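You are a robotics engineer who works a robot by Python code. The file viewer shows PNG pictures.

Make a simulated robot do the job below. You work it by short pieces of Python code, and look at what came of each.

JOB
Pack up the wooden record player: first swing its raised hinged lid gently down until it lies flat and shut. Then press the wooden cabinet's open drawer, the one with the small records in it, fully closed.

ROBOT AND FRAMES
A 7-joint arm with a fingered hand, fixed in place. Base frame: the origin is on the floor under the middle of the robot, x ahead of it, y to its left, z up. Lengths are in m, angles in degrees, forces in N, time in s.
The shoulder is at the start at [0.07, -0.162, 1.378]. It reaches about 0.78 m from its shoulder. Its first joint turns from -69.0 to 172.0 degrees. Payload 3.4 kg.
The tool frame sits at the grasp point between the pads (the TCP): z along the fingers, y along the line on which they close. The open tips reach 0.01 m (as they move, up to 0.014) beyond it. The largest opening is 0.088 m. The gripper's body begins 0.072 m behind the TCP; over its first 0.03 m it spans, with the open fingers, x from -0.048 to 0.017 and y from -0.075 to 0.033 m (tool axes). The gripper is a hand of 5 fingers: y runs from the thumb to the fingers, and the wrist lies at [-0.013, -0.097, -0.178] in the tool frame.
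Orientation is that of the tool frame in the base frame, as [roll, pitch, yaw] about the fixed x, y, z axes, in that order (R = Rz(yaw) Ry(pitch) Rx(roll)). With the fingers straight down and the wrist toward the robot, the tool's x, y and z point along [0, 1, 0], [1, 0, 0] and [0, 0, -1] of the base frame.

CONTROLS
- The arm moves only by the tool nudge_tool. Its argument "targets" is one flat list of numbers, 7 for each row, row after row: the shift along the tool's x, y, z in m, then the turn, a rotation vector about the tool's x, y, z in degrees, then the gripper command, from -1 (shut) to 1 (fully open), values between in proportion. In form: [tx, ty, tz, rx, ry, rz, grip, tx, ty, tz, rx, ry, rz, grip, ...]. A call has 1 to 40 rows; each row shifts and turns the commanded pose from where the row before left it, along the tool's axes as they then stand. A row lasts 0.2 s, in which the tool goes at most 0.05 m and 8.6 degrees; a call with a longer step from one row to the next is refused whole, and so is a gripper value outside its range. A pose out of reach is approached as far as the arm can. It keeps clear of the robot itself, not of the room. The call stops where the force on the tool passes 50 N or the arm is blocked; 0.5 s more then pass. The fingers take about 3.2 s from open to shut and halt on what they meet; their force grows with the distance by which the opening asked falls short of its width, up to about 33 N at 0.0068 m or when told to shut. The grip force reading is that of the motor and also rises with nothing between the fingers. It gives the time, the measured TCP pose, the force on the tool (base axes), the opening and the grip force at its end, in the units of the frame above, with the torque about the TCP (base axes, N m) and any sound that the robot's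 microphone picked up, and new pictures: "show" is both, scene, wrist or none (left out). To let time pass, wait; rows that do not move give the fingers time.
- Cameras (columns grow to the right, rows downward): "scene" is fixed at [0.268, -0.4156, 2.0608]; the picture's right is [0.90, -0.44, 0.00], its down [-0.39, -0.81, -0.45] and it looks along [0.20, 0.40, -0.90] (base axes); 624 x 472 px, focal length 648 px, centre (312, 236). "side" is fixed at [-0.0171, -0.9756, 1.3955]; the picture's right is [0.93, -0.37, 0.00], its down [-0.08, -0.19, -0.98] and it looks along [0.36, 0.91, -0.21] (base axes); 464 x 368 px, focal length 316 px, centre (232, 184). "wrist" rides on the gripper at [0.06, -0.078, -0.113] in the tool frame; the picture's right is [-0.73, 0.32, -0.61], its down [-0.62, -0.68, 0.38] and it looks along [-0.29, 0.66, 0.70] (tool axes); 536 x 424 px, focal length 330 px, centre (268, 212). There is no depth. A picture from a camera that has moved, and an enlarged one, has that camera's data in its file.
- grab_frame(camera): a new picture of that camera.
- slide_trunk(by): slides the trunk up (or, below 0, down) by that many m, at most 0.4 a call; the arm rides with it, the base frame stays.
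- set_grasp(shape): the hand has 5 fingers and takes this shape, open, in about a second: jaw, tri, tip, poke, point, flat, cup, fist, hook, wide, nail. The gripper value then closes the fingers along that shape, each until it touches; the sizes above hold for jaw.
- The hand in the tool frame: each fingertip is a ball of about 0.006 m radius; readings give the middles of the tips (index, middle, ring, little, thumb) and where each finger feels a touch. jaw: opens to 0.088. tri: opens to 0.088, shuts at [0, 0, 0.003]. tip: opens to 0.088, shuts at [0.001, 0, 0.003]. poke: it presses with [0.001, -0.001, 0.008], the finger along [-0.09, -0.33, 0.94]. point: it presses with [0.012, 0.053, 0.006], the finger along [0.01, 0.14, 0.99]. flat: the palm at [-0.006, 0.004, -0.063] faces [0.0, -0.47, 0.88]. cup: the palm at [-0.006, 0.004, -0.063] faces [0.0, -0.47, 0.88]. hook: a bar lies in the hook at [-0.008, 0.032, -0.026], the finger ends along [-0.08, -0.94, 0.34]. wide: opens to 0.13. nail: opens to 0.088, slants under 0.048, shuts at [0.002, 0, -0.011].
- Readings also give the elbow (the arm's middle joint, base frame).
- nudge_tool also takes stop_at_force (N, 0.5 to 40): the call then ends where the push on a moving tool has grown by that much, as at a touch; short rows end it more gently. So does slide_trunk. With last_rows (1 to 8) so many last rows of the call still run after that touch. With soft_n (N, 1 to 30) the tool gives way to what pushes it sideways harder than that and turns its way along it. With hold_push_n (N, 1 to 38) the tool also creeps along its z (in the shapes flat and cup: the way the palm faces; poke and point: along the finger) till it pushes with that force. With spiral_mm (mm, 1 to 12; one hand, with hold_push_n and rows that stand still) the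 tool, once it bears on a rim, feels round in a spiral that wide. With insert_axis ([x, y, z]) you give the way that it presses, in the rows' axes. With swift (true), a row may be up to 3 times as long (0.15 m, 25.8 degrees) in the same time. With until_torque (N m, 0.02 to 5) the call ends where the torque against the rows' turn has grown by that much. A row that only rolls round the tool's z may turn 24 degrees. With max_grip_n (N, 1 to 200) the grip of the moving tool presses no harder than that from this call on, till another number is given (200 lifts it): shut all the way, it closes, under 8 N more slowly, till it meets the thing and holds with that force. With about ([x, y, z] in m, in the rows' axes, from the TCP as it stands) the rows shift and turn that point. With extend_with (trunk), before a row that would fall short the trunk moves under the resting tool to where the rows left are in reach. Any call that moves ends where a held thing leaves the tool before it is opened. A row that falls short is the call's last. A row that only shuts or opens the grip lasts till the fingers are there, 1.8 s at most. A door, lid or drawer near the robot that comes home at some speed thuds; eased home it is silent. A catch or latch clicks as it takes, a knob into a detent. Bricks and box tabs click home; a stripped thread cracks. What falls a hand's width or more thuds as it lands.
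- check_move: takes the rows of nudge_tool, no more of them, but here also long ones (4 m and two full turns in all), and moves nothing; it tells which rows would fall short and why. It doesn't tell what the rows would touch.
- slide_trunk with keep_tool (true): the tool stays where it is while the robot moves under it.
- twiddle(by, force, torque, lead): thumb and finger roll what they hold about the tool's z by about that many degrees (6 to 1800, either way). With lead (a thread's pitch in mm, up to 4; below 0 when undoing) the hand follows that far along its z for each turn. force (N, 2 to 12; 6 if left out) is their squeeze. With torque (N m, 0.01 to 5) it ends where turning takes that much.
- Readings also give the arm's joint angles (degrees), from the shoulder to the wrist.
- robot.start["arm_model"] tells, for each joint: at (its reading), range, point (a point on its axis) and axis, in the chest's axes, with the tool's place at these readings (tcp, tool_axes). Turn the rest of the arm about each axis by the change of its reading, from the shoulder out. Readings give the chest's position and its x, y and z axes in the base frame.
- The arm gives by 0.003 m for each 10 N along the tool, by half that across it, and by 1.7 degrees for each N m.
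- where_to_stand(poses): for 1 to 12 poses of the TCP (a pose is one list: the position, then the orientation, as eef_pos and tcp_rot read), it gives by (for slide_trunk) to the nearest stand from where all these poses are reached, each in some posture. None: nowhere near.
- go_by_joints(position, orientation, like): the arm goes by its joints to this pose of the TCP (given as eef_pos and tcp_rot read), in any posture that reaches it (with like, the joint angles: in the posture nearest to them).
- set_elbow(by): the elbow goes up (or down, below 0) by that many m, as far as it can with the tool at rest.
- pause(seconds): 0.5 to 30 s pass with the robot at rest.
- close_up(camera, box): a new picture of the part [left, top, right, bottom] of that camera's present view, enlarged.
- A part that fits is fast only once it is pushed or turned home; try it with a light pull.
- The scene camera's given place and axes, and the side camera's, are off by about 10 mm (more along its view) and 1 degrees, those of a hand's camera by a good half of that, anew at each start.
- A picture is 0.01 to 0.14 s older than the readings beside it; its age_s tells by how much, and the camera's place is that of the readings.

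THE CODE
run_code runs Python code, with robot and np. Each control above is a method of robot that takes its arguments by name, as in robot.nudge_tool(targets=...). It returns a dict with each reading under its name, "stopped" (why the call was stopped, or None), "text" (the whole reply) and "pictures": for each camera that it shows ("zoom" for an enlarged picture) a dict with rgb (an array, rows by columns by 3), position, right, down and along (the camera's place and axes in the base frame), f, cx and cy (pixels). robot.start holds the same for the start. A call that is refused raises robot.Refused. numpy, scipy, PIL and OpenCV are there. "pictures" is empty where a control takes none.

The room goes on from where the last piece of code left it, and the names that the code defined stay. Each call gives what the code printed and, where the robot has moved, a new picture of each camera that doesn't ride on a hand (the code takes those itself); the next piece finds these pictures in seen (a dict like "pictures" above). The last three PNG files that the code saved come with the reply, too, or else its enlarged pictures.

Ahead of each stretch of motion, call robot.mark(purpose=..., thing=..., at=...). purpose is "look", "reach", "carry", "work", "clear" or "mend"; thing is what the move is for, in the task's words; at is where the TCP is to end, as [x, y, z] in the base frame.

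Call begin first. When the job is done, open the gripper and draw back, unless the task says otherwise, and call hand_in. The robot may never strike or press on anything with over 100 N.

Request:
begin()

```text
The code runs in /workdir/runs/start0.
time: 0.0
eef_pos: [0.3368, -0.2067, 1.5396]
tcp_rot: [179.8, 0.0, 90.0]
contact_force: [0.3, 0.1, 0.3]
torque: [-0.01, 0.0, -0.04]
grip_width: 0.0877
finger_force: 0.1
shape: jaw
fingertips: [[0.005, 0.0491, 0.0019], [-0.0091, 0.0505, 0.0026], [-0.0227, 0.05, 0.0001], [-0.0363, 0.0477, -0.0157], [-0.0002, -0.0501, 0.0012]]
joint angles: [10.8, 136.1, 36.2, 108.0, -51.0, 79.0, -141.0]
elbow: [0.0475, -0.3669, 1.6111]
trunk travel left (down, up): [-0.865, 0.075]
chest position: [-0.0007, -0.0036, 1.378]
chest axes: [[1.0, -0.0004, 0.0002], [0.0004, 1.0, 0.0018], [-0.0002, -0.0018, 1.0]]
at 0 s; pictures: scene, side
```

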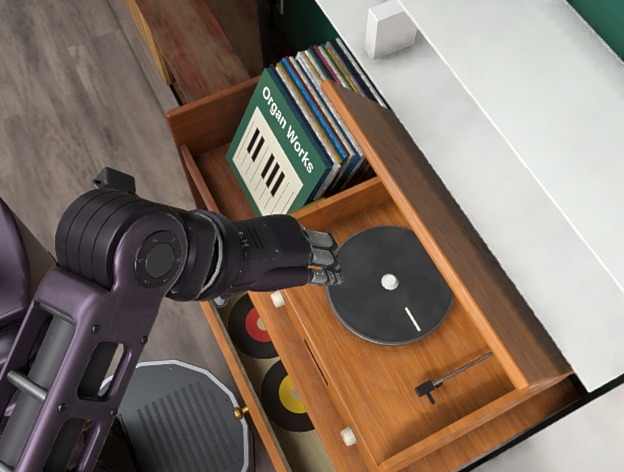

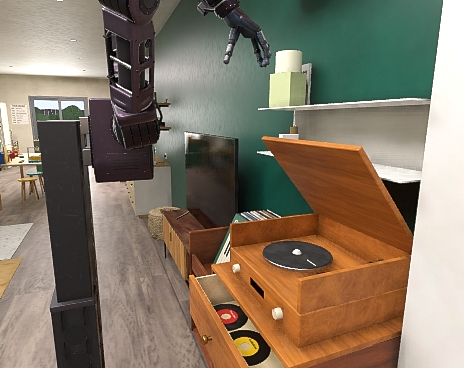

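```python
import numpy as np
from PIL import Image
print(robot.start.keys())
print(robot.start['arm_model'])
for c in ['scene','side','wrist']:
    r=robot.grab_frame(camera=c)
    p=r['pictures'][c]
    print(c,{k:v for k,v in p.items() if k!='rgb'})
    im=Image.fromarray(p['rgb']); im=im.resize((im.width*2,im.height*2),Image.LANCZOS); im.save(c+'0.png')
```

```text
dict_keys(['stopped', 'text', 'time', 'eef_pos', 'tcp_rot', 'contact_force', 'torque', 'grip_width', 'finger_force', 'shape', 'fingertips', 'joint angles', 'elbow', 'trunk travel left (down, up)', 'chest position', 'chest axes', 'pictures', 'arm_model'])
{'at': [10.83, 136.11, 36.16, 107.98, -51.0, 79.04, -140.96], 'range': [[-66.0, 170.0], [-23.0, 147.0], [-147.0, 147.0], [2.0, 144.0], [-164.0, 164.0], [-81.0, 81.0], [-172.0, 172.0]], 'point': [[0.0703, -0.0926, 0.0002], [0.0703, -0.1591, 0.0003], [0.0578, -0.2233, 0.066], [0.0489, -0.3608, 0.2351], [0.112, -0.324, 0.2848], [0.2403, -0.2141, 0.3393], [0.2735, -0.2142, 0.2954]], 'axis': [[0.0, -1.0, 0.0018], [-0.9822, -0.0003, -0.1876], [-0.1352, -0.6919, 0.7092], [-0.6846, 0.5827, 0.4379], [0.723, 0.6191, 0.3066], [-0.5027, 0.7758, -0.3812], [0.6026, -0.0016, -0.798]], 'slides': [False, False, False, False, False, False, False], 'tcp': [0.3374, -0.2019, 0.1615], 'tool_axes': [[-0.0001, 1.0, -0.0021], [1.0, 0.0001, 0.001], [0.001, -0.0021, -1.0]]}
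scene {'position': array([ 0.268 , -0.4156,  2.0608]), 'right': array([ 0.899, -0.438,  0.   ]), 'down': array([-0.3922, -0.805 , -0.4453]), 'along': array([ 0.195 ,  0.4003, -0.8954]), 'f': 648.4, 'cx': 312.0, 'cy': 236.0, 'age_s': 0.036}
side {'position': array([-0.0171, -0.9756,  1.3955]), 'right': array([ 0.9302, -0.3671,  0.    ]), 'down': array([-0.0753, -0.1909, -0.9787]), 'along': array([ 0.3593,  0.9104, -0.2053]), 'f': 316.3, 'cx': 232.0, 'cy': 184.0, 'age_s': 0.031}
wrist {'position': array([ 0.2586, -0.1486,  1.652 ]), 'right': array([ 0.3227, -0.7268,  0.6064]), 'down': array([-0.6813, -0.623 , -0.3843]), 'along': array([ 0.6571, -0.2891, -0.6962]), 'f': 329.8, 'cx': 268.0, 'cy': 212.0, 'age_s': 0.039}
at 0 s; pictures: scene0.png, side0.png, wrist0.png
```

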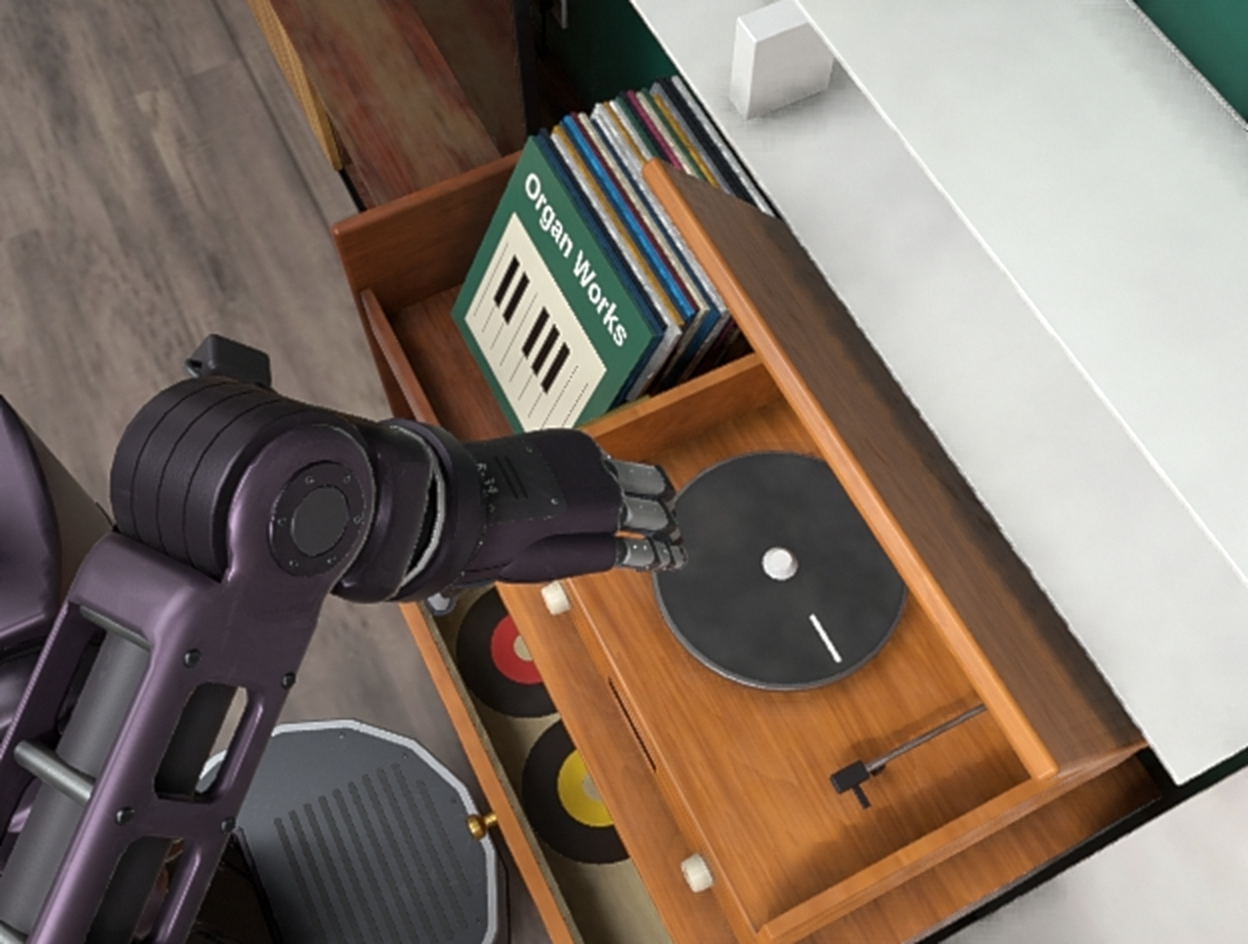

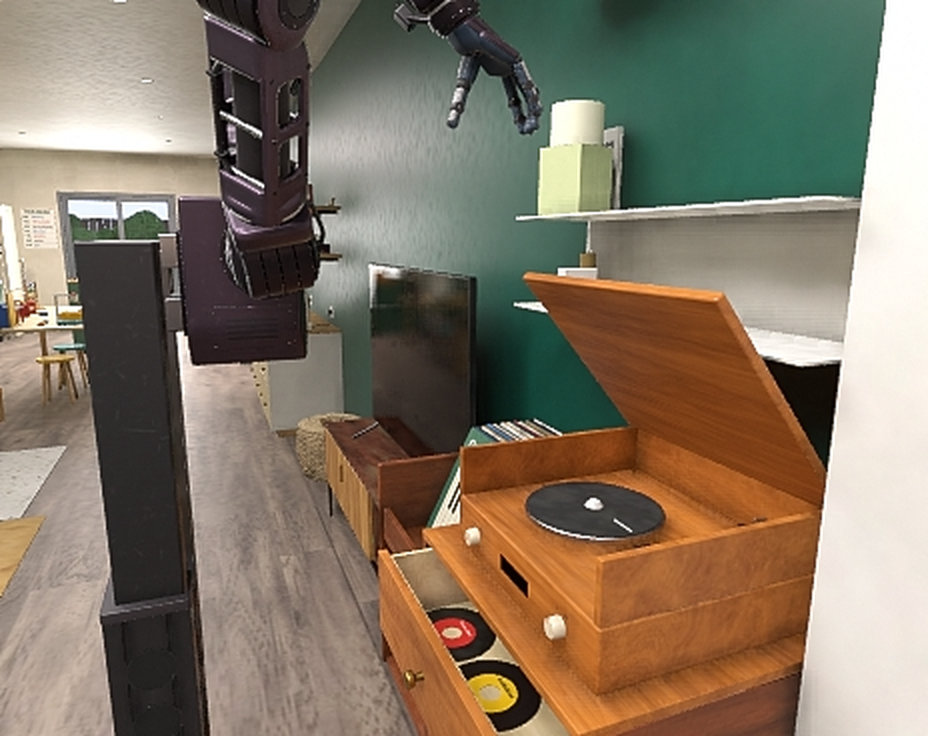

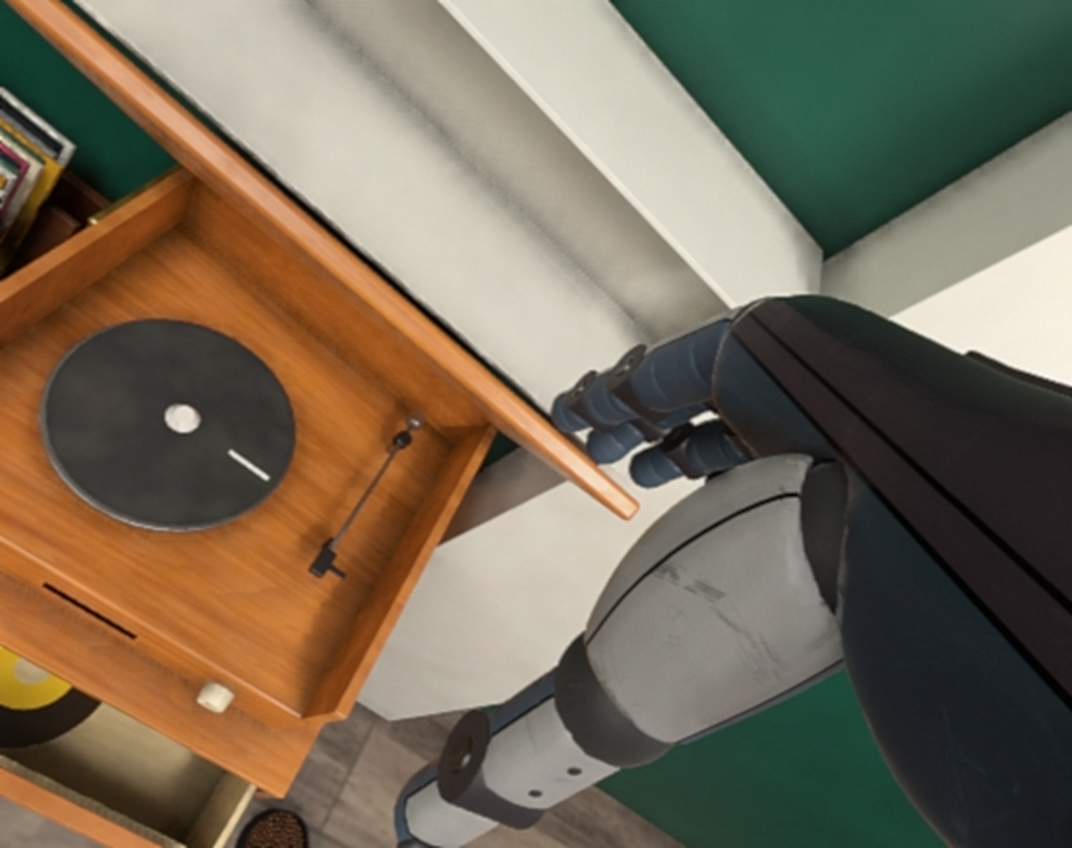

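```python
P0={}
for c in ['scene','side','wrist']:
    P0[c]=robot.grab_frame(camera=c)['pictures'][c]
def zoom(cam,box,name):
    r=robot.close_up(camera=cam,box=box)
    p=r['pictures']['zoom']
    Image.fromarray(p['rgb']).save(name)
    print(name,p['rgb'].shape,p['f'],p['cx'],p['cy'])
    return p
Z1=zoom('side',[240,120,424,266],'z1.png')
Z2=zoom('side',[180,220,364,366],'z2.png')
Z3=zoom('side',[280,220,464,366],'z3.png')
```

```text
z1.png (368, 464, 3) 797.3 -20.1 161.3
z2.png (368, 464, 3) 797.3 131.2 -90.7
z3.png (368, 464, 3) 797.3 -120.8 -90.7
at 0 s; pictures: z1.png, z2.png, z3.png
```

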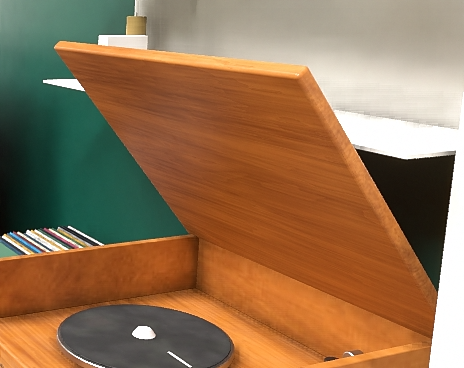

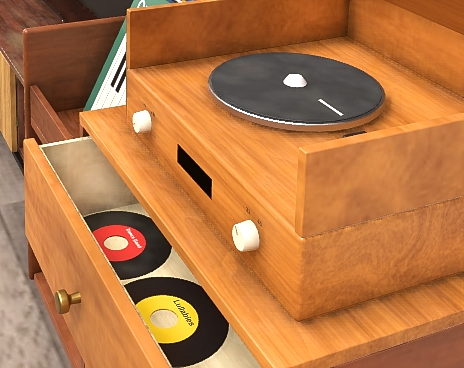

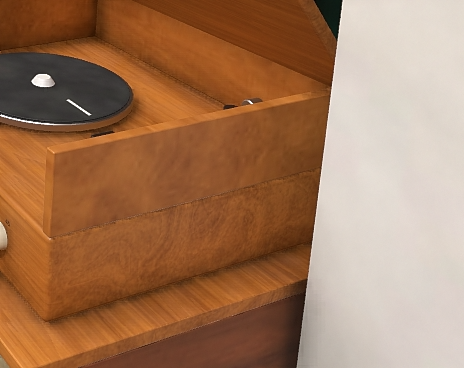

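```python
Z4=zoom('scene',[416,315,624,472],'z4.png')
Z5=zoom('scene',[250,60,458,217],'z5.png')
Z6=zoom('scene',[180,280,434,472],'z6.png')
```

```text
z4.png (472, 624, 3) 1945.2 -312.0 -236.0
z5.png (472, 624, 3) 1945.2 186.0 528.5
z6.png (472, 624, 3) 1592.9 324.3 -107.8
at 0 s; pictures: z4.png, z5.png, z6.png
```

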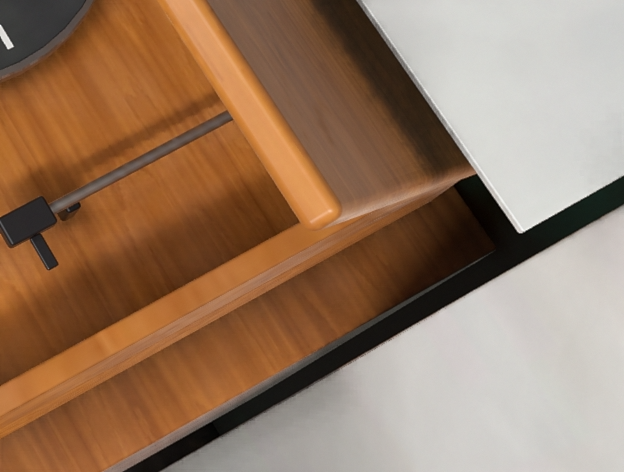

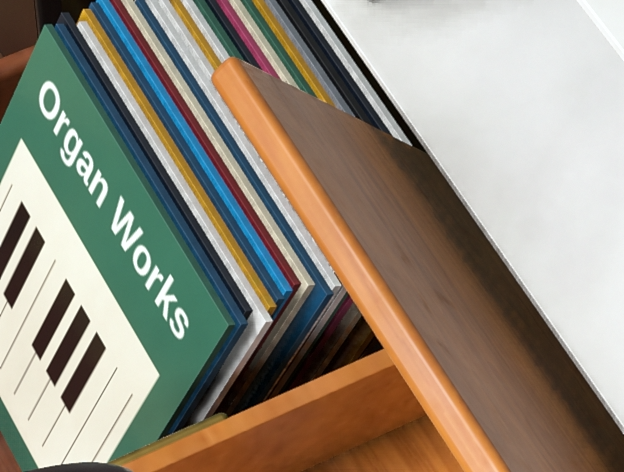

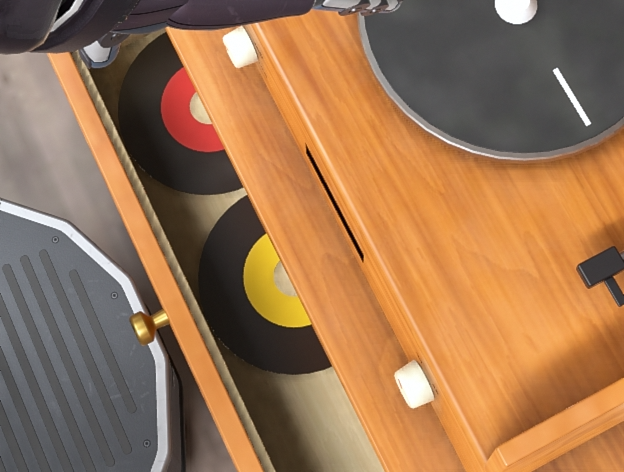

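```python
def ray(p,u,v):
    d=np.array(p['along'])+np.array(p['right'])*(u-p['cx'])/p['f']+np.array(p['down'])*(v-p['cy'])/p['f']
    return np.array(p['position']),d/np.linalg.norm(d)
def tri(*obs):
    A=np.zeros((3,3));b=np.zeros(3)
    rs=[ray(*o) for o in obs]
    for o,d in rs:
        M=np.eye(3)-np.outer(d,d);A+=M;b+=M@o
    x=np.linalg.solve(A,b)
    return np.round(x,4),[round(float(np.linalg.norm(np.cross(x-o,d))),4) for o,d in rs]
def proj(p,x):
    d=np.array(x)-np.array(p['position'])
    z=d@np.array(p['along'])
    return np.array([p['cx']+p['f']*(d@np.array(p['right']))/z,p['cy']+p['f']*(d@np.array(p['down']))/z])
S,D,W=P0['scene'],P0['side'],P0['wrist']
obs={
'lid near':[(Z4,322,220),(Z1,303,72),(W,316,256)],
'lid far':[(Z5,225,68),(Z1,57,46)],
'spindle':[(S,390,281.5),(Z2,294,77),(W,91,208.5)],
'knobR':[(Z6,412,385),(Z2,244,236),(W,107,349)],
'knobL':[(Z6,238,47),(Z2,141,122)],
'dknob':[(Z6,142,328),(Z2,62,301)],
'wall front near top':[(Z6,500,458),(Z2,302,151),(W,168,357)],
'stripe out':[(Z6,588,124),(Z2,341,114),(W,134,239)],
'stripe in':[(Z6,556,70),(Z2,319,100),(W,115,226)],
'disp L top':[(Z6,307,145),(Z2,178,144),(W,22,292)],
'disp R top':[(Z6,364,258),(Z2,212,180),(W,68,318)],
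'far back corner top':[(Z1,197,237),(W,97,89)],
'cab front near':[(Z2,270,368),(W,143,397)],
}
for k,o in obs.items(): print(k,*tri(*o))
```

```text
lid near [ 0.5566 -0.3728  1.3277] [0.0078, 0.0058, 0.0089]
lid far [0.5527 0.1341 1.317 ] [0.0036, 0.0036]
spindle [ 0.6027 -0.0647  0.9268] [0.0055, 0.0084, 0.0092]
knobR [ 0.4062 -0.2736  0.8518] [0.0089, 0.0091, 0.0093]
knobL [0.4034 0.0354 0.8426] [0.0054, 0.0054]
dknob [ 0.24   -0.1016  0.6858] [0.008, 0.008]
wall front near top [ 0.4196 -0.3547  0.9955] [0.0077, 0.007, 0.0079]
stripe out [ 0.6059 -0.1727  0.9197] [0.0076, 0.0091, 0.011]
stripe in [ 0.606  -0.1238  0.9175] [0.0069, 0.0093, 0.0105]
disp L top [ 0.4151 -0.0768  0.8633] [0.007, 0.0088, 0.0077]
disp R top [ 0.4162 -0.1743  0.8633] [0.0061, 0.0084, 0.0073]
far back corner top [0.8108 0.0955 0.9956] [0.0089, 0.0089]
cab front near [ 0.361  -0.4126  0.8068] [0.0113, 0.0113]
at 0 s; pictures: none, as the robot has not moved
```

```python
Z7=zoom('side',[205,10,285,74],'z7.png')
Z8=zoom('wrist',[230,150,364,256],'z8.png')
Z9=zoom('scene',[190,200,360,328],'z9.png')
from scipy.spatial.transform import Rotation as Rot
def Rof(r): return Rot.from_euler('xyz',r['tcp_rot'],degrees=True).as_matrix()
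st=robot.start
tips=np.array(st['eef_pos'])+np.array(st['fingertips'])@Rof(st).T
for Z in (Z7,Z8,Z9): print([proj(Z,t).round(0).tolist() for t in tips])
```

```text
z7.png (368, 464, 3) 1819.0 157.2 1000.5
z8.png (424, 536, 3) 1319.0 152.0 248.0
z9.png (472, 624, 3) 2380.0 447.8 133.2
[[359.0, 296.0], [376.0, 293.0], [390.0, 282.0], [402.0, 237.0], [158.0, 279.0]]
[[229.0, 176.0], [301.0, 236.0], [379.0, 292.0], [529.0, 324.0], [-50.0, 949.0]]
[[499.0, 193.0], [530.0, 239.0], [554.0, 283.0], [575.0, 310.0], [128.0, 379.0]]
at 0 s; pictures: z7.png, z8.png, z9.png
```

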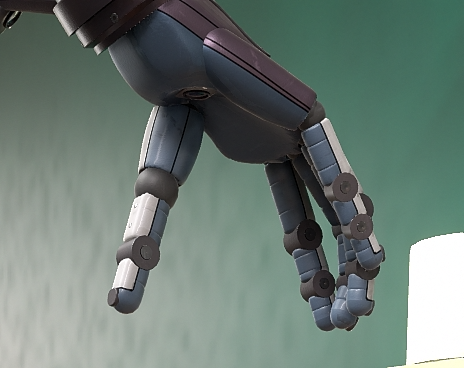

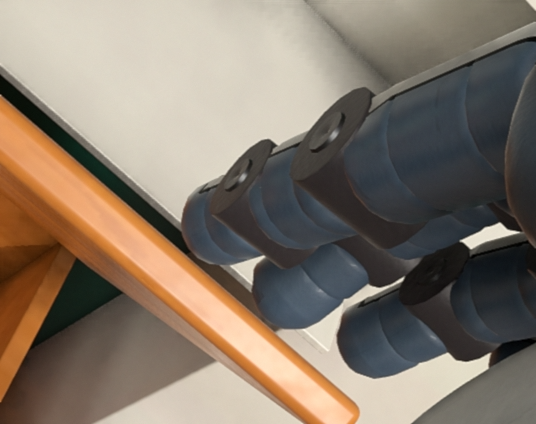

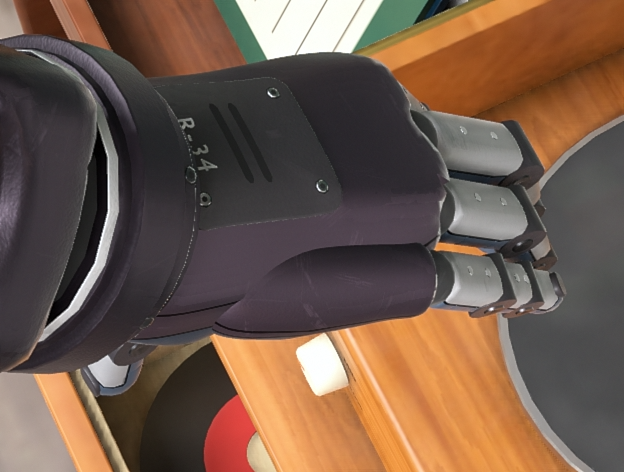

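```python
from scipy.optimize import least_squares
for z in (Z1,Z2,Z3,Z7,D): z['cam']='side'
for z in (Z4,Z5,Z6,Z9,S): z['cam']='scene'
for z in (Z8,W): z['cam']='wrist'
CI={'scene':0,'side':1,'wrist':2}
def corr(p,cp):
    c=cp[CI[p['cam']]*6:][:6]
    M=np.array([p['right'],p['down'],p['along']]).T
    M2=M@Rot.from_rotvec(c[3:]).as_matrix()
    q=dict(p); q['position']=np.array(p['position'])+M@c[:3]
    q['right'],q['down'],q['along']=M2.T
    return q
known=[(Z7,125,300,tips[4]),(Z7,326,318,tips[0]),(Z7,343,316,tips[1]),(Z7,359,303,tips[2]),(Z7,370,257,tips[3]),
(Z8,217,226,tips[0]),(Z8,290,289,tips[1]),(Z8,377,338,tips[2]),(Z9,108,372,tips[4]),(Z9,548,295,tips[3])]
def BA(obs,known,samez=[]):
    names=list(obs)
    x0=np.concatenate([np.zeros(18)]+[tri(*obs[n])[0] for n in names])
    def res(x):
        cp=x[:18];pts=dict(zip(names,x[18:].reshape(-1,3)));r=[]
        for i,s in enumerate([1,1,.6]):
            r+=list(cp[i*6:i*6+6]/(s*np.array([.007,.007,.012,.012,.012,.012])))
        for n in names:
            for p,u,v in obs[n]:
                r+=list((proj(corr(p,cp),pts[n])-[u,v])/p['f']/0.002)
        for p,u,v,X in known:
            dist=np.linalg.norm(X-p['position'])
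            r+=list((proj(corr(p,cp),X)-[u,v])/p['f']*dist/0.0015)
        for a,b in samez: r.append((pts[a][2]-pts[b][2])/0.001)
        return np.array(r)
    s=least_squares(res,x0,loss='soft_l1')
    return s.x[:18],dict(zip(names,s.x[18:].reshape(-1,3))),s
obs.pop('cab front near',None)
samez=[('lid near','lid far'),('knobR','knobL'),('stripe out','stripe in'),('disp L top','disp R top'),('wall front near top','far back corner top')]
cp,pts,s=BA(obs,known,samez)
print(cp.reshape(3,6).round(4),s.cost)
for k,v in pts.items(): print(k,v.round(4),tri(*[(corr(p,cp),u,w) for p,u,w in obs[k]])[1])
```

```text
[[ 0.0057  0.0021 -0.0193  0.0016  0.0026  0.0117]
 [ 0.007  -0.0045  0.0094  0.0088  0.0101 -0.0015]
 [ 0.0013 -0.0067  0.0019 -0.0005  0.0002 -0.0005]] 9.129883566005333
lid near [ 0.5634 -0.3788  1.333 ] [0.0014, 0.0013, 0.0002]
lid far [0.5619 0.1202 1.3328] [0.0001, 0.0001]
spindle [ 0.608  -0.0713  0.9427] [0.0004, 0.0003, 0.0005]
knobR [ 0.412  -0.2778  0.8683] [0.0004, 0.0008, 0.0008]
knobL [0.4112 0.0196 0.8683] [0.0004, 0.0004]
dknob [ 0.2485 -0.1153  0.7171] [0.0006, 0.0006]
wall front near top [ 0.4248 -0.3581  1.0079] [0.001, 0.0005, 0.001]
stripe out [ 0.6112 -0.1787  0.9343] [0.0008, 0.0009, 0.0014]
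stripe in [ 0.6107 -0.1305  0.9342] [0.0004, 0.0009, 0.0009]
disp L top [ 0.4214 -0.0828  0.8808] [0.0008, 0.0002, 0.001]
disp R top [ 0.4224 -0.1786  0.8807] [0.0014, 0.0004, 0.0012]
far back corner top [0.819  0.0921 1.008 ] [0.0011, 0.0011]
at 0 s; pictures: none, as the robot has not moved
```

```python
def C(p): return corr(p,cp)
def onplane(p,u,v,ax,val):
    o,d=ray(C(p),u,v); return (o+d*(val-o[ax])/d[ax]).round(4)
def T(*o): return tri(*[(C(p),u,v) for p,u,v in o])
print('lid near under',T((Z4,303,224),(Z1,298,79),(Z8,340,428)))
print('lid near top',T((Z4,341,211),(Z1,307,67),(Z8,359,410)))
print('near wall top outer front',onplane(Z2,305,153,2,1.008),'inner',onplane(Z2,299,148,2,1.008))
print('near wall top along',onplane(Z3,330,94,2,1.008),onplane(Z4,0,385,2,1.008),onplane(Z4,0,418,2,1.008),onplane(Z4,290,226,2,1.008),onplane(Z4,455,182,2,1.008))
print('far wall top front',onplane(Z2,128,10,2,1.008))
print('wrist: near wall back outer',onplane(Z8,75,259,2,1.008),onplane(Z8,57,245,2,1.008), onplane(W,173,359,2,1.008))
for u,v in [(307,67),(298,79),(437,295),(433,335),(370,175),(355,175)]: print('lid side',u,v,onplane(Z1,u,v,1,-0.379))
print('shelf low corner',T((Z4,521,233),(Z1,407,158)))
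print('cab top far front',onplane(Z2,80,113,2,0.82),'player bottom near',onplane(Z2,299,321,0,0.423), onplane(Z2,303,238,0,0.423))
print('cab corner wrist',onplane(W,143,397,2,0.82))
for u,v in [(168,30),(386,470)]: print('cab front edge scene',onplane(Z6,u,v,2,0.82))
for u,v in [(80,113),(270,366)]: print('cab front edge side',onplane(Z2,u,v,2,0.82))
for zz in (0.78,0.8,0.82):
  print(zz,[onplane(Z6,u,v,2,zz) for u,v in [(48,56),(238,470)]],[onplane(Z2,u,v,2,zz) for u,v in [(24,140),(152,366)]],onplane(W,55,424,2,zz))
```

```text
lid near under (array([ 0.5597, -0.3774,  1.3286]), [0.0035, 0.0023, 0.0039])
lid near top (array([ 0.5688, -0.3792,  1.3381]), [0.0007, 0.0004, 0.0006])
near wall top outer front [ 0.4257 -0.3626  1.008 ] inner [ 0.4259 -0.3519  1.008 ]
near wall top along [ 0.8039 -0.3648  1.008 ] [ 0.4878 -0.352   1.008 ] [ 0.4793 -0.3664  1.008 ] [ 0.6731 -0.3509  1.008 ] [ 0.7686 -0.3716  1.008 ]
far wall top front [0.4271 0.1101 1.008 ]
wrist: near wall back outer [ 0.8207 -0.3677  1.008 ] [ 0.82  -0.352  1.008] [ 0.4261 -0.3679  1.008 ]
lid side 307 67 [ 0.5693 -0.379   1.3377]
lid side 298 79 [ 0.5594 -0.379   1.3266]
lid side 437 295 [ 0.7849 -0.379   1.0781]
lid side 433 335 [ 0.7864 -0.379   1.0302]
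lid side 370 175 [ 0.6649 -0.379   1.2248]
lid side 355 175 [ 0.6443 -0.379   1.2264]
shelf low corner (array([ 0.6687, -0.4154,  1.2487]), [0.0011, 0.0011])
cab top far front [0.3701 0.1754 0.82  ] player bottom near [ 0.423  -0.3706  0.8261] [ 0.423  -0.3702  0.9201]
cab corner wrist [ 0.3761 -0.4117  0.82  ]
cab front edge scene [0.3702 0.0781 0.82  ]
cab front edge scene [ 0.3716 -0.3167  0.82  ]
cab front edge side [0.3701 0.1754 0.82  ]
cab front edge side [ 0.367 -0.406  0.82 ]
0.78 [array([0.2707, 0.1189, 0.78  ]), array([ 0.2729, -0.262 ,  0.78  ])] [array([0.2814, 0.1954, 0.78  ]), array([ 0.2809, -0.3221,  0.78  ])] [ 0.2716 -0.2906  0.78  ]
0.8 [array([0.2706, 0.1105, 0.8   ]), array([ 0.2729, -0.2646,  0.8   ])] [array([0.2721, 0.1577, 0.8   ]), array([ 0.2715, -0.343 ,  0.8   ])] [ 0.2714 -0.2873  0.8   ]
0.82 [array([0.2706, 0.102 , 0.82  ]), array([ 0.2728, -0.2671,  0.82  ])] [array([0.2627, 0.12  , 0.82  ]), array([ 0.2622, -0.3639,  0.82  ])] [ 0.2713 -0.284   0.82  ]
at 0 s; pictures: none, as the robot has not moved
```

```python
print('pillar base',onplane(W,194,359,2,0.0),onplane(W,178,351,2,0.0))
print('upper shelf',onplane(S,400,0,0,0.669),onplane(S,624,292,0,0.669),onplane(D,258,109,0,0.669),onplane(D,420,101,0,0.669))
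am=robot.start['arm_model']
q0=np.array(am['at']);PT=np.array(am['point']);AX=np.array(am['axis']);RG=np.array(am['range'])
def fk(q,chest=np.array([-0.0007,-0.0036,1.378])):
    R=np.eye(3);t=np.zeros(3);P=[]
    for i in range(7):
        P.append(R@PT[i]+t+chest)
        Ri=Rot.from_rotvec(AX[i]/np.linalg.norm(AX[i])*np.radians(q[i]-q0[i])).as_matrix()
        t=t+R@(PT[i]-Ri@PT[i]);R=R@Ri
    return R@np.array(am['tcp'])+t+chest,R@np.array(am['tool_axes']).T,np.array(P)
print(fk(q0))
H=np.array([0.83,0,1.008])
def Rp(a,yaw=0):  # tool z pitched a degrees below +x, thumb under
    a=np.radians(a)
    return Rot.from_euler('z',yaw,degrees=True).as_matrix()@np.array([[0,1,0],[np.sin(a),0,np.cos(a)],[np.cos(a),0,-np.sin(a)]]).T
def lidpt(a,r,n,y):
    a=np.radians(a)
    return H+np.array([-r*np.cos(a)+n*np.sin(a),y,r*np.sin(a)+n*np.cos(a)])
print(lidpt(50,0.419,0.0075,0))
def eul(R): return Rot.from_matrix(R).as_euler('xyz',degrees=True)
def rows_from(p,R,poses):
    out=[]
    for p2,R2,g in poses:
        out+=list(R.T@(p2-p))+list(Rot.from_matrix(R.T@R2).as_rotvec(degrees=True))+[g]
        p,R=p2,R2
    return [float(v) for v in out]
p0=np.array(st['eef_pos']);R0=Rof(st)
for y in (-0.13,-0.2):
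  for off in (0,15,25):
    poses=[(lidpt(50,0.47,0.0075,y),Rp(50+off),1)]+[(lidpt(a,0.40,0.0075,y),Rp(a+off),1) for a in range(50,-1,-5)]
    print(y,off,robot.check_move(targets=rows_from(p0,R0,poses))['text'])
    print(robot.where_to_stand(poses=[list(map(float,list(p)+list(eul(R)))) for p,R,g in poses])['text'])
```

```text
pillar base [ 0.7275 -0.8124 -0.    ] [ 0.7198 -0.7179  0.    ]
upper shelf [0.669  0.1146 1.4473] [ 0.669  -0.3495  1.4463] [0.669  0.3777 1.4508] [ 0.669  -0.441   1.4432]
(array([ 0.3367, -0.2055,  1.5395]), array([[-1.0e-04,  1.0e+00,  1.0e-03],
       [ 1.0e+00,  1.0e-04, -2.1e-03],
       [-2.1e-03,  1.0e-03, -1.0e+00]]), array([[ 0.0696, -0.0962,  1.3782],
       [ 0.0696, -0.1627,  1.3783],
       [ 0.0571, -0.2269,  1.444 ],
       [ 0.0482, -0.3644,  1.6131],
       [ 0.1113, -0.3276,  1.6628],
       [ 0.2396, -0.2177,  1.7173],
       [ 0.2728, -0.2178,  1.6734]]))
[0.56641732 0.         1.33379353]
-0.13 0 would fall short: row 3, 4, 5, 6, 7, 8, 9, 10, 11, 12 (row 3: joint 1, 5 at its end (1 is at the shoulder); short by 0.031 m and 5.0 degrees; another posture of the arm reaches the last pose; with extend_with the robot looks for a place from which the rows are in reach)
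fingertips at the last pose, as now bent (base frame): [[0.431, -0.124, 1.064], [0.432, -0.138, 1.065], [0.429, -0.152, 1.065], [0.413, -0.165, 1.063], [0.43, -0.129, 0.965]]
by: 0.0
-0.13 15 would fall short: row 5, 6, 7, 8, 9, 10, 11, 12 (row 5: joint 1, 5 at its end (1 is at the shoulder); short by 0.035 m and 5.0 degrees; another posture of the arm reaches the last pose; with extend_with the robot looks for a place from which the rows are in reach)
fingertips at the last pose, as now bent (base frame): [[0.444, -0.124, 1.062], [0.445, -0.138, 1.062], [0.442, -0.152, 1.063], [0.426, -0.165, 1.065], [0.417, -0.129, 0.966]]
by: 0.0
-0.13 25 would fall short: row 6, 7, 8, 9, 10, 11, 12 (row 6: joint 1, 5 at its end (1 is at the shoulder); short by 0.03 m and 5.0 degrees; another posture of the arm reaches the last pose; with extend_with the robot looks for a place from which the rows are in reach)
fingertips at the last pose, as now bent (base frame): [[0.451, -0.124, 1.059], [0.453, -0.138, 1.059], [0.45, -0.152, 1.06], [0.434, -0.165, 1.065], [0.408, -0.129, 0.97]]
by: None
-0.2 0 would fall short: row 3, 4, 5, 6, 7, 8, 9, 10, 11, 12 (row 3: joint 1, 5 at its end (1 is at the shoulder); short by 0.034 m and 5.0 degrees; another posture of the arm reaches the last pose; with extend_with the robot looks for a place from which the rows are in reach)
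fingertips at the last pose, as now bent (base frame): [[0.431, -0.194, 1.064], [0.432, -0.208, 1.065], [0.429, -0.222, 1.065], [0.413, -0.235, 1.063], [0.43, -0.199, 0.965]]
by: 0.0
-0.2 15 would fall short: row 4, 5, 6, 7, 8, 9, 10, 11, 12 (row 4: joint 1, 5 at its end (1 is at the shoulder); short by 0.005 m and 1.0 degrees; another posture of the arm reaches the last pose; with extend_with the robot looks for a place from which the rows are in reach)
fingertips at the last pose, as now bent (base frame): [[0.444, -0.194, 1.062], [0.445, -0.208, 1.062], [0.442, -0.222, 1.063], [0.426, -0.235, 1.065], [0.417, -0.199, 0.966]]
by: 0.0
-0.2 25 would fall short: row 6, 7, 8, 9, 10, 11, 12 (row 6: joint 1, 5 at its end (1 is at the shoulder); short by 0.036 m and 5.0 degrees; another posture of the arm reaches the last pose; with extend_with the robot looks for a place from which the rows are in reach)
fingertips at the last pose, as now bent (base frame): [[0.451, -0.194, 1.059], [0.453, -0.208, 1.059], [0.45, -0.222, 1.06], [0.435, -0.235, 1.065], [0.408, -0.199, 0.969]]
by: 0.0
at 0 s; pictures: scene, side
```

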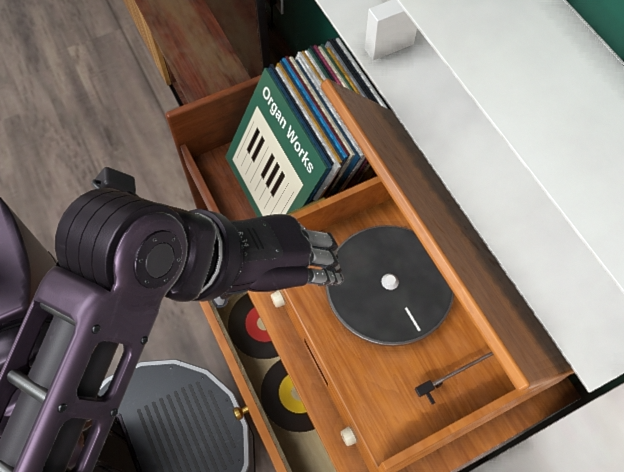

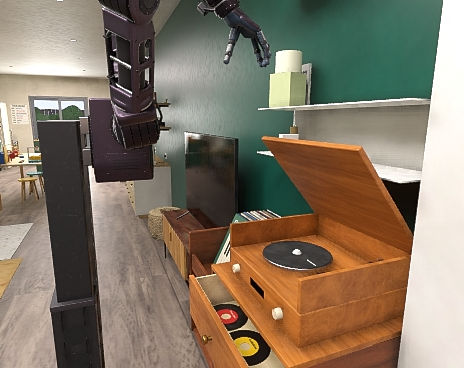

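```python
AXn=AX/np.linalg.norm(AX,axis=1)[:,None]
def rod(a,t):
    K=np.array([[0,-a[2],a[1]],[a[2],0,-a[0]],[-a[1],a[0],0]]);return np.eye(3)+np.sin(t)*K+(1-np.cos(t))*K@K
TA=np.array(am['tool_axes']).T;TC=np.array(am['tcp'])
def fkj(q,h=1.378):
    chest=np.array([-0.0007,-0.0036,h])
    R=np.eye(3);t=np.zeros(3);P=[];A=[]
    for i in range(7):
        P.append(R@PT[i]+t+chest);A.append(R@AXn[i])
        Ri=rod(AXn[i],np.radians(q[i]-q0[i]))
        t=t+R@(PT[i]-Ri@PT[i]);R=R@Ri
    p=R@TC+t+chest;P=np.array(P);A=np.array(A)
    J=np.vstack([np.cross(A,p-P).T,A.T])
    return p,R@TA,P,J
mid=RG.mean(1);half=(RG[:,1]-RG[:,0])/2
def ik(p,R,q,h=1.378,it=60,cen=0.0):
    q=np.array(q,float)
    for k in range(it):
        pp,RR,P,J=fkj(q,h)
        e=np.concatenate([p-pp,0.3*Rot.from_matrix(R@RR.T).as_rotvec()])
        J=J.copy();J[3:]*=0.3
        Ji=J.T@np.linalg.inv(J@J.T+1e-4*np.eye(6))
        dq=np.degrees(Ji@e)
        if cen and k<it-8:
            u=(q-mid)/half
            dq+=(np.eye(7)-np.linalg.pinv(J)@J)@(-cen*u**7*100/half)
        m=np.abs(dq).max()
        if m>20:dq*=20/m
        q=np.clip(q+dq,RG[:,0],RG[:,1])
        if not cen and np.linalg.norm(e)<2e-4:break
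    pp,RR,P,J=fkj(q,h)
    return q,np.linalg.norm(np.concatenate([p-pp,0.3*Rot.from_matrix(R@RR.T).as_rotvec()])),P
def margin(q): return np.minimum(q-RG[:,0],RG[:,1]-q).min()
rng=np.random.default_rng(0)
def sols(p,R,h,n=25):
    out=[]
    for i in range(n):
        q,e,P=ik(p,R,rng.uniform(RG[:,0],RG[:,1]),h)
        if e<1e-3: out.append((q,P))
    return sorted(out,key=lambda s:s[0][1])
np.set_printoptions(suppress=True,linewidth=150)
for h in (1.378,1.2):
  for a in (50,0):
    print('h',h,'a',a)
    for q,P in sols(lidpt(a,0.40,0.0075,-0.15),Rp(a+10),h): print('  ',q.round(0),'elbow',P[3].round(2),'wrist',P[5].round(2))
```

```text
h 1.378 a 50
   [ 134.   41. -138.  119.   32.  -53.  107.] elbow [ 0.26 -0.35  1.53] wrist [ 0.41 -0.16  1.42]
   [  71.   47.  -55.  119. -151.   81. -121.] elbow [ 0.29 -0.37  1.32] wrist [ 0.41 -0.16  1.42]
   [ 121.   49. -119.  119. -146.   61.  -87.] elbow [ 0.27 -0.38  1.48] wrist [ 0.41 -0.16  1.42]
   [ 88.  52. -78. 119.  32. -74.  71.] elbow [ 0.28 -0.39  1.38] wrist [ 0.41 -0.16  1.42]
   [-40. 144.  33. 119.  30. -49. 116.] elbow [ 0.26 -0.33  1.56] wrist [ 0.41 -0.16  1.42]
h 1.378 a 0
   [-10. -23.  32.  85. -46.  60.  32.] elbow [ 0.04 -0.06  1.09] wrist [ 0.24 -0.16  0.95]
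   [-11. -21.  29.  85. -43.  59.  30.] elbow [ 0.04 -0.06  1.09] wrist [ 0.24 -0.16  0.95]
   [  -8.   25.  -37.   85. -129.  -63.  146.] elbow [ 0.05 -0.28  1.09] wrist [ 0.24 -0.16  0.95]
   [  -7.   27.  -40.   85. -127.  -64.  144.] elbow [ 0.06 -0.29  1.09] wrist [ 0.24 -0.16  0.95]
   [  2.  34. -57.  85.  67.  75. -42.] elbow [ 0.09 -0.31  1.11] wrist [ 0.24 -0.16  0.95]
   [   8.   36.  -68.   85. -106.  -81.  135.] elbow [ 0.12 -0.32  1.12] wrist [ 0.24 -0.16  0.95]
   [   8.   36.  -68.   85. -106.  -81.  135.] elbow [ 0.12 -0.32  1.12] wrist [ 0.24 -0.16  0.95]
   [   8.   36.  -68.   85. -106.  -81.  135.] elbow [ 0.12 -0.32  1.12] wrist [ 0.24 -0.16  0.95]
   [   8.   36.  -68.   85. -106.  -81.  135.] elbow [ 0.12 -0.32  1.12] wrist [ 0.24 -0.16  0.95]
   [   8.   36.  -68.   85. -106.  -81.  135.] elbow [ 0.12 -0.32  1.12] wrist [ 0.24 -0.16  0.95]
   [  8.  36. -68.  85.  74.  81. -45.] elbow [ 0.12 -0.32  1.12] wrist [ 0.24 -0.16  0.95]
   [  8.  36. -68.  85.  74.  81. -45.] elbow [ 0.12 -0.32  1.12] wrist [ 0.24 -0.16  0.95]
h 1.2 a 50
   [ 161.   29. -147.  102.   78.  -36.   77.] elbow [ 0.18 -0.3   1.45] wrist [ 0.41 -0.16  1.42]
   [ 161.   29. -147.  102. -102.   36. -103.] elbow [ 0.18 -0.3   1.45] wrist [ 0.41 -0.16  1.42]
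   [ 146.   41. -121.  102.   70.  -55.   70.] elbow [ 0.22 -0.35  1.4 ] wrist [ 0.41 -0.16  1.42]
   [111.  44. -73. 102.  56. -81.  55.] elbow [ 0.29 -0.36  1.3 ] wrist [ 0.41 -0.16  1.42]
   [111.  44. -73. 102.  56. -81.  55.] elbow [ 0.29 -0.36  1.3 ] wrist [ 0.41 -0.16  1.42]
   [111.  44. -73. 102.  56. -81.  55.] elbow [ 0.29 -0.36  1.3 ] wrist [ 0.41 -0.16  1.42]
   [129.  46. -97. 102.  63. -69.  63.] elbow [ 0.26 -0.36  1.35] wrist [ 0.41 -0.16  1.42]
   [ -28.  143.   48.  102. -107.   48. -107.] elbow [ 0.21 -0.33  1.42] wrist [ 0.41 -0.16  1.42]
h 1.2 a 0
   [-19. -23.  16. 129. -73.  29.  67.] elbow [ 0.   -0.05  0.92] wrist [ 0.24 -0.16  0.95]
   [-19. -23.  16. 129. -73.  29.  67.] elbow [ 0.   -0.05  0.92] wrist [ 0.24 -0.16  0.95]
   [ -22.   -5.    3.  129.  149.  -12. -151.] elbow [-0.02 -0.14  0.9 ] wrist [ 0.24 -0.16  0.95]
   [-22.  -0.  -0. 129.  -0.  10.   0.] elbow [-0.02 -0.16  0.9 ] wrist [ 0.24 -0.16  0.95]
   [-22.   6.  -4. 129.  34.  12. -33.] elbow [-0.02 -0.19  0.9 ] wrist [ 0.24 -0.16  0.95]
   [-16.  30. -23. 129.  79.  38. -71.] elbow [ 0.02 -0.31  0.93] wrist [ 0.24 -0.16  0.95]
   [  4.  50. -54. 129.  90.  67. -74.] elbow [ 0.1  -0.39  0.99] wrist [ 0.24 -0.16  0.95]
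   [ 21.  55. -75. 129.  94.  80. -74.] elbow [ 0.15 -0.4   1.02] wrist [ 0.24 -0.16  0.95]
   [ 23.  55. -77. 129. -85. -81. 107.] elbow [ 0.15 -0.4   1.02] wrist [ 0.24 -0.16  0.95]
   [170. 141. 147. 129. -96. -49. 107.] elbow [ 0.05 -0.35  0.95] wrist [ 0.24 -0.16  0.95]
at 0 s; pictures: none, as the robot has not moved
```

```python
import re,time
def Rg(a,off=0,yaw=0,flip=False):
    # lid frame (closed) = base; tool relative to lid, then turned with the lid
    R=Rp(off,yaw)
    if flip: R=R@Rot.from_euler('z',180,degrees=True).as_matrix()
    return Rot.from_euler('y',a,degrees=True).as_matrix()@R
t=time.time()
for flip in (False,True):
 for y in (0.03,-0.13,-0.29):
  for yaw in (-30,0,30,55):
    off=-5 if flip else 10
    poses=[(lidpt(50,0.47,0.0075,y),Rg(50,off,yaw,flip),1)]+[(lidpt(a,0.40,0.0075,y),Rg(a,off,yaw,flip),1) for a in range(50,-1,-10)]
    if flip:
        qq=q0.copy();qq[6]+=90
        poses=[((p0+poses[0][0])/2,fkj(qq)[1],1)]+poses
    print(flip,y,yaw,robot.check_move(targets=rows_from(p0,R0,poses))['text'].split('\n')[0][:170])
print(time.time()-t)
```

```text
False 0.03 -30 would fall short: row 1, 2, 3, 4, 5, 6, 7 (row 1: joint 2, 6 at its end (1 is at the shoulder); short by 0.198 m and 24.0 degrees; the last pose is in reach with the trun
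False 0.03 0 would fall short: row 1, 2, 3, 4, 5, 6, 7 (row 1: joint 2, 6 at its end (1 is at the shoulder); short by 0.1 m and 8.0 degrees; another posture of the arm reaches the las
False 0.03 30 would fall short: row 2, 3, 4, 5, 6, 7 (row 2: joint 1, 2 at its end (1 is at the shoulder); short by 0.006 m and 0.0 degrees; another posture of the arm reaches the last
False 0.03 55 would fall short: row 1, 2, 3, 4, 5, 6, 7 (row 1: joint 1, 5 at its end (1 is at the shoulder); short by 0.02 m and 4.0 degrees; another posture of the arm reaches the la
False -0.13 -30 would fall short: row 1, 2, 3, 4, 5, 6, 7 (row 1: joint 2, 6 at its end (1 is at the shoulder); short by 0.069 m and 11.0 degrees; another posture of the arm reaches the 
False -0.13 0 would fall short: row 3, 4, 5, 6, 7 (row 3: joint 1, 5 at its end (1 is at the shoulder); short by 0.021 m and 3.0 degrees; another posture of the arm reaches the last po
False -0.13 30 would fall short: row 3, 4, 5, 6, 7 (row 3: joint 1, 5 at its end (1 is at the shoulder); short by 0.051 m and 7.0 degrees; another posture of the arm reaches the last po
False -0.13 55 would fall short: row 1, 2, 3, 4, 5, 6, 7 (row 1: joint 1, 7 at its end (1 is at the shoulder); short by 0.012 m and 3.0 degrees; another posture of the arm reaches the l
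False -0.29 -30 would fall short: row 3, 4, 5, 6, 7 (row 3: joint 2, 5, 6 at its end (1 is at the shoulder); short by 0.009 m and 1.0 degrees; another posture of the arm reaches the last
False -0.29 0 would fall short: row 3, 4, 5, 6, 7 (row 3: joint 1, 5 at its end (1 is at the shoulder); short by 0.018 m and 3.0 degrees; another posture of the arm reaches the last po
False -0.29 30 would fall short: row 2, 3, 4, 5, 6, 7 (row 2: joint 1, 7 at its end (1 is at the shoulder); short by 0.035 m and 1.0 degrees; another posture of the arm reaches the last
False -0.29 55 would fall short: row 1, 2, 3, 4, 5, 6, 7 (row 1: joint 7 at its end (1 is at the shoulder); short by 0.075 m and 17.0 degrees; the last pose is in reach with the trunk m
True 0.03 -30 would fall short: row 2, 3, 4, 5, 6, 7, 8 (row 2: joint 2, 6 at its end (1 is at the shoulder); short by 0.145 m and 87.0 degrees; the last pose is in reach with the trun
True 0.03 0 would fall short: row 2, 3, 4, 5, 6, 7, 8 (row 2: joint 2, 6 at its end (1 is at the shoulder); short by 0.133 m and 71.0 degrees; another posture of the arm reaches the 
True 0.03 30 would fall short: row 2, 3, 4, 5, 6, 7, 8 (row 2: joint 2, 6 at its end (1 is at the shoulder); short by 0.101 m and 50.0 degrees; another posture of the arm reaches the 
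True 0.03 55 would fall short: row 2, 3, 4, 6, 7, 8 (row 2: joint 1, 2 at its end (1 is at the shoulder); short by 0.038 m and 19.0 degrees; another posture of the arm reaches the las
True -0.13 -30 would fall short: row 2, 3, 4, 5, 6, 7, 8 (row 2: joint 2, 6 at its end (1 is at the shoulder); short by 0.074 m and 58.0 degrees; the last pose is in reach with the trun
True -0.13 0 would fall short: row 2, 3, 7, 8 (row 2: joint 2, 6 at its end (1 is at the shoulder); short by 0.025 m and 18.0 degrees; another posture of the arm reaches the last pose
True -0.13 30 would fall short: row 6, 7, 8 (row 6: joint 2 at its end (1 is at the shoulder); short by 0.067 m and 10.0 degrees; another posture of the arm reaches the last pose; with
True -0.13 55 would fall short: row 7, 8 (row 7: joint 1 at its end (1 is at the shoulder); short by 0.053 m and 7.0 degrees; another posture of the arm reaches the last pose; with ext
True -0.29 -30 would fall short: row 2, 3, 7, 8 (row 2: joint 2, 6 at its end (1 is at the shoulder); short by 0.024 m and 19.0 degrees; another posture of the arm reaches the last pose
True -0.29 0 would fall short: row 7, 8 (row 7: joint 1, 5 at its end (1 is at the shoulder); short by 0.04 m and 6.0 degrees; another posture of the arm reaches the last pose; with e
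True -0.29 30 would fall short: row 8 (row 8: joint 1 at its end (1 is at the shoulder); short by 0.048 m and 7.0 degrees; another posture of the arm reaches the last pose; with extend
True -0.29 55 would fall short: row 2, 3, 4, 8 (row 2: joint 2, 6 at its end (1 is at the shoulder); short by 0.04 m and 27.0 degrees; another posture of the arm reaches the last pose;
14.32151746749878
at 0 s; pictures: scene, side
```

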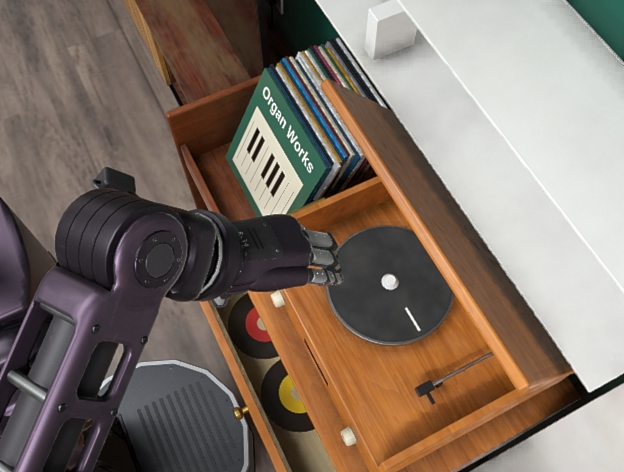

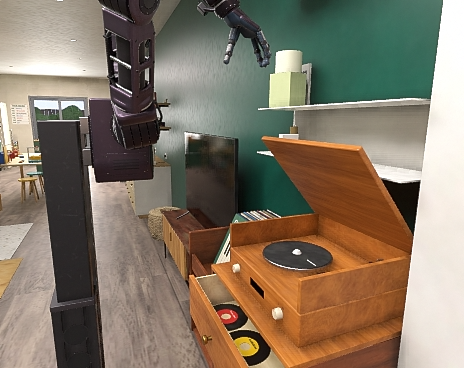

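```python
pz,Rz0,Pz,Jz=fkj(np.zeros(7),0)
print(Jz[3:].T.round(3));print(Pz.round(3),pz.round(3));print(Rz0.round(3))
```

```text
[[ 0.    -1.     0.002]
 [-1.     0.     0.   ]
 [-0.    -0.002 -1.   ]
 [-0.    -1.     0.002]
 [-0.    -0.002 -1.   ]
 [-0.    -1.     0.002]
 [-0.    -0.002 -1.   ]]
[[ 0.07  -0.096  0.   ]
 [ 0.07  -0.163  0.   ]
 [ 0.07  -0.163 -0.092]
 [ 0.098 -0.163 -0.309]
 [ 0.069 -0.163 -0.392]
 [ 0.069 -0.164 -0.57 ]
 [ 0.069 -0.164 -0.625]] [ 0.04  -0.152 -0.77 ]
[[ 0.     0.799 -0.602]
 [ 1.    -0.001 -0.002]
 [-0.002 -0.602 -0.799]]
at 0 s; pictures: none, as the robot has not moved
```

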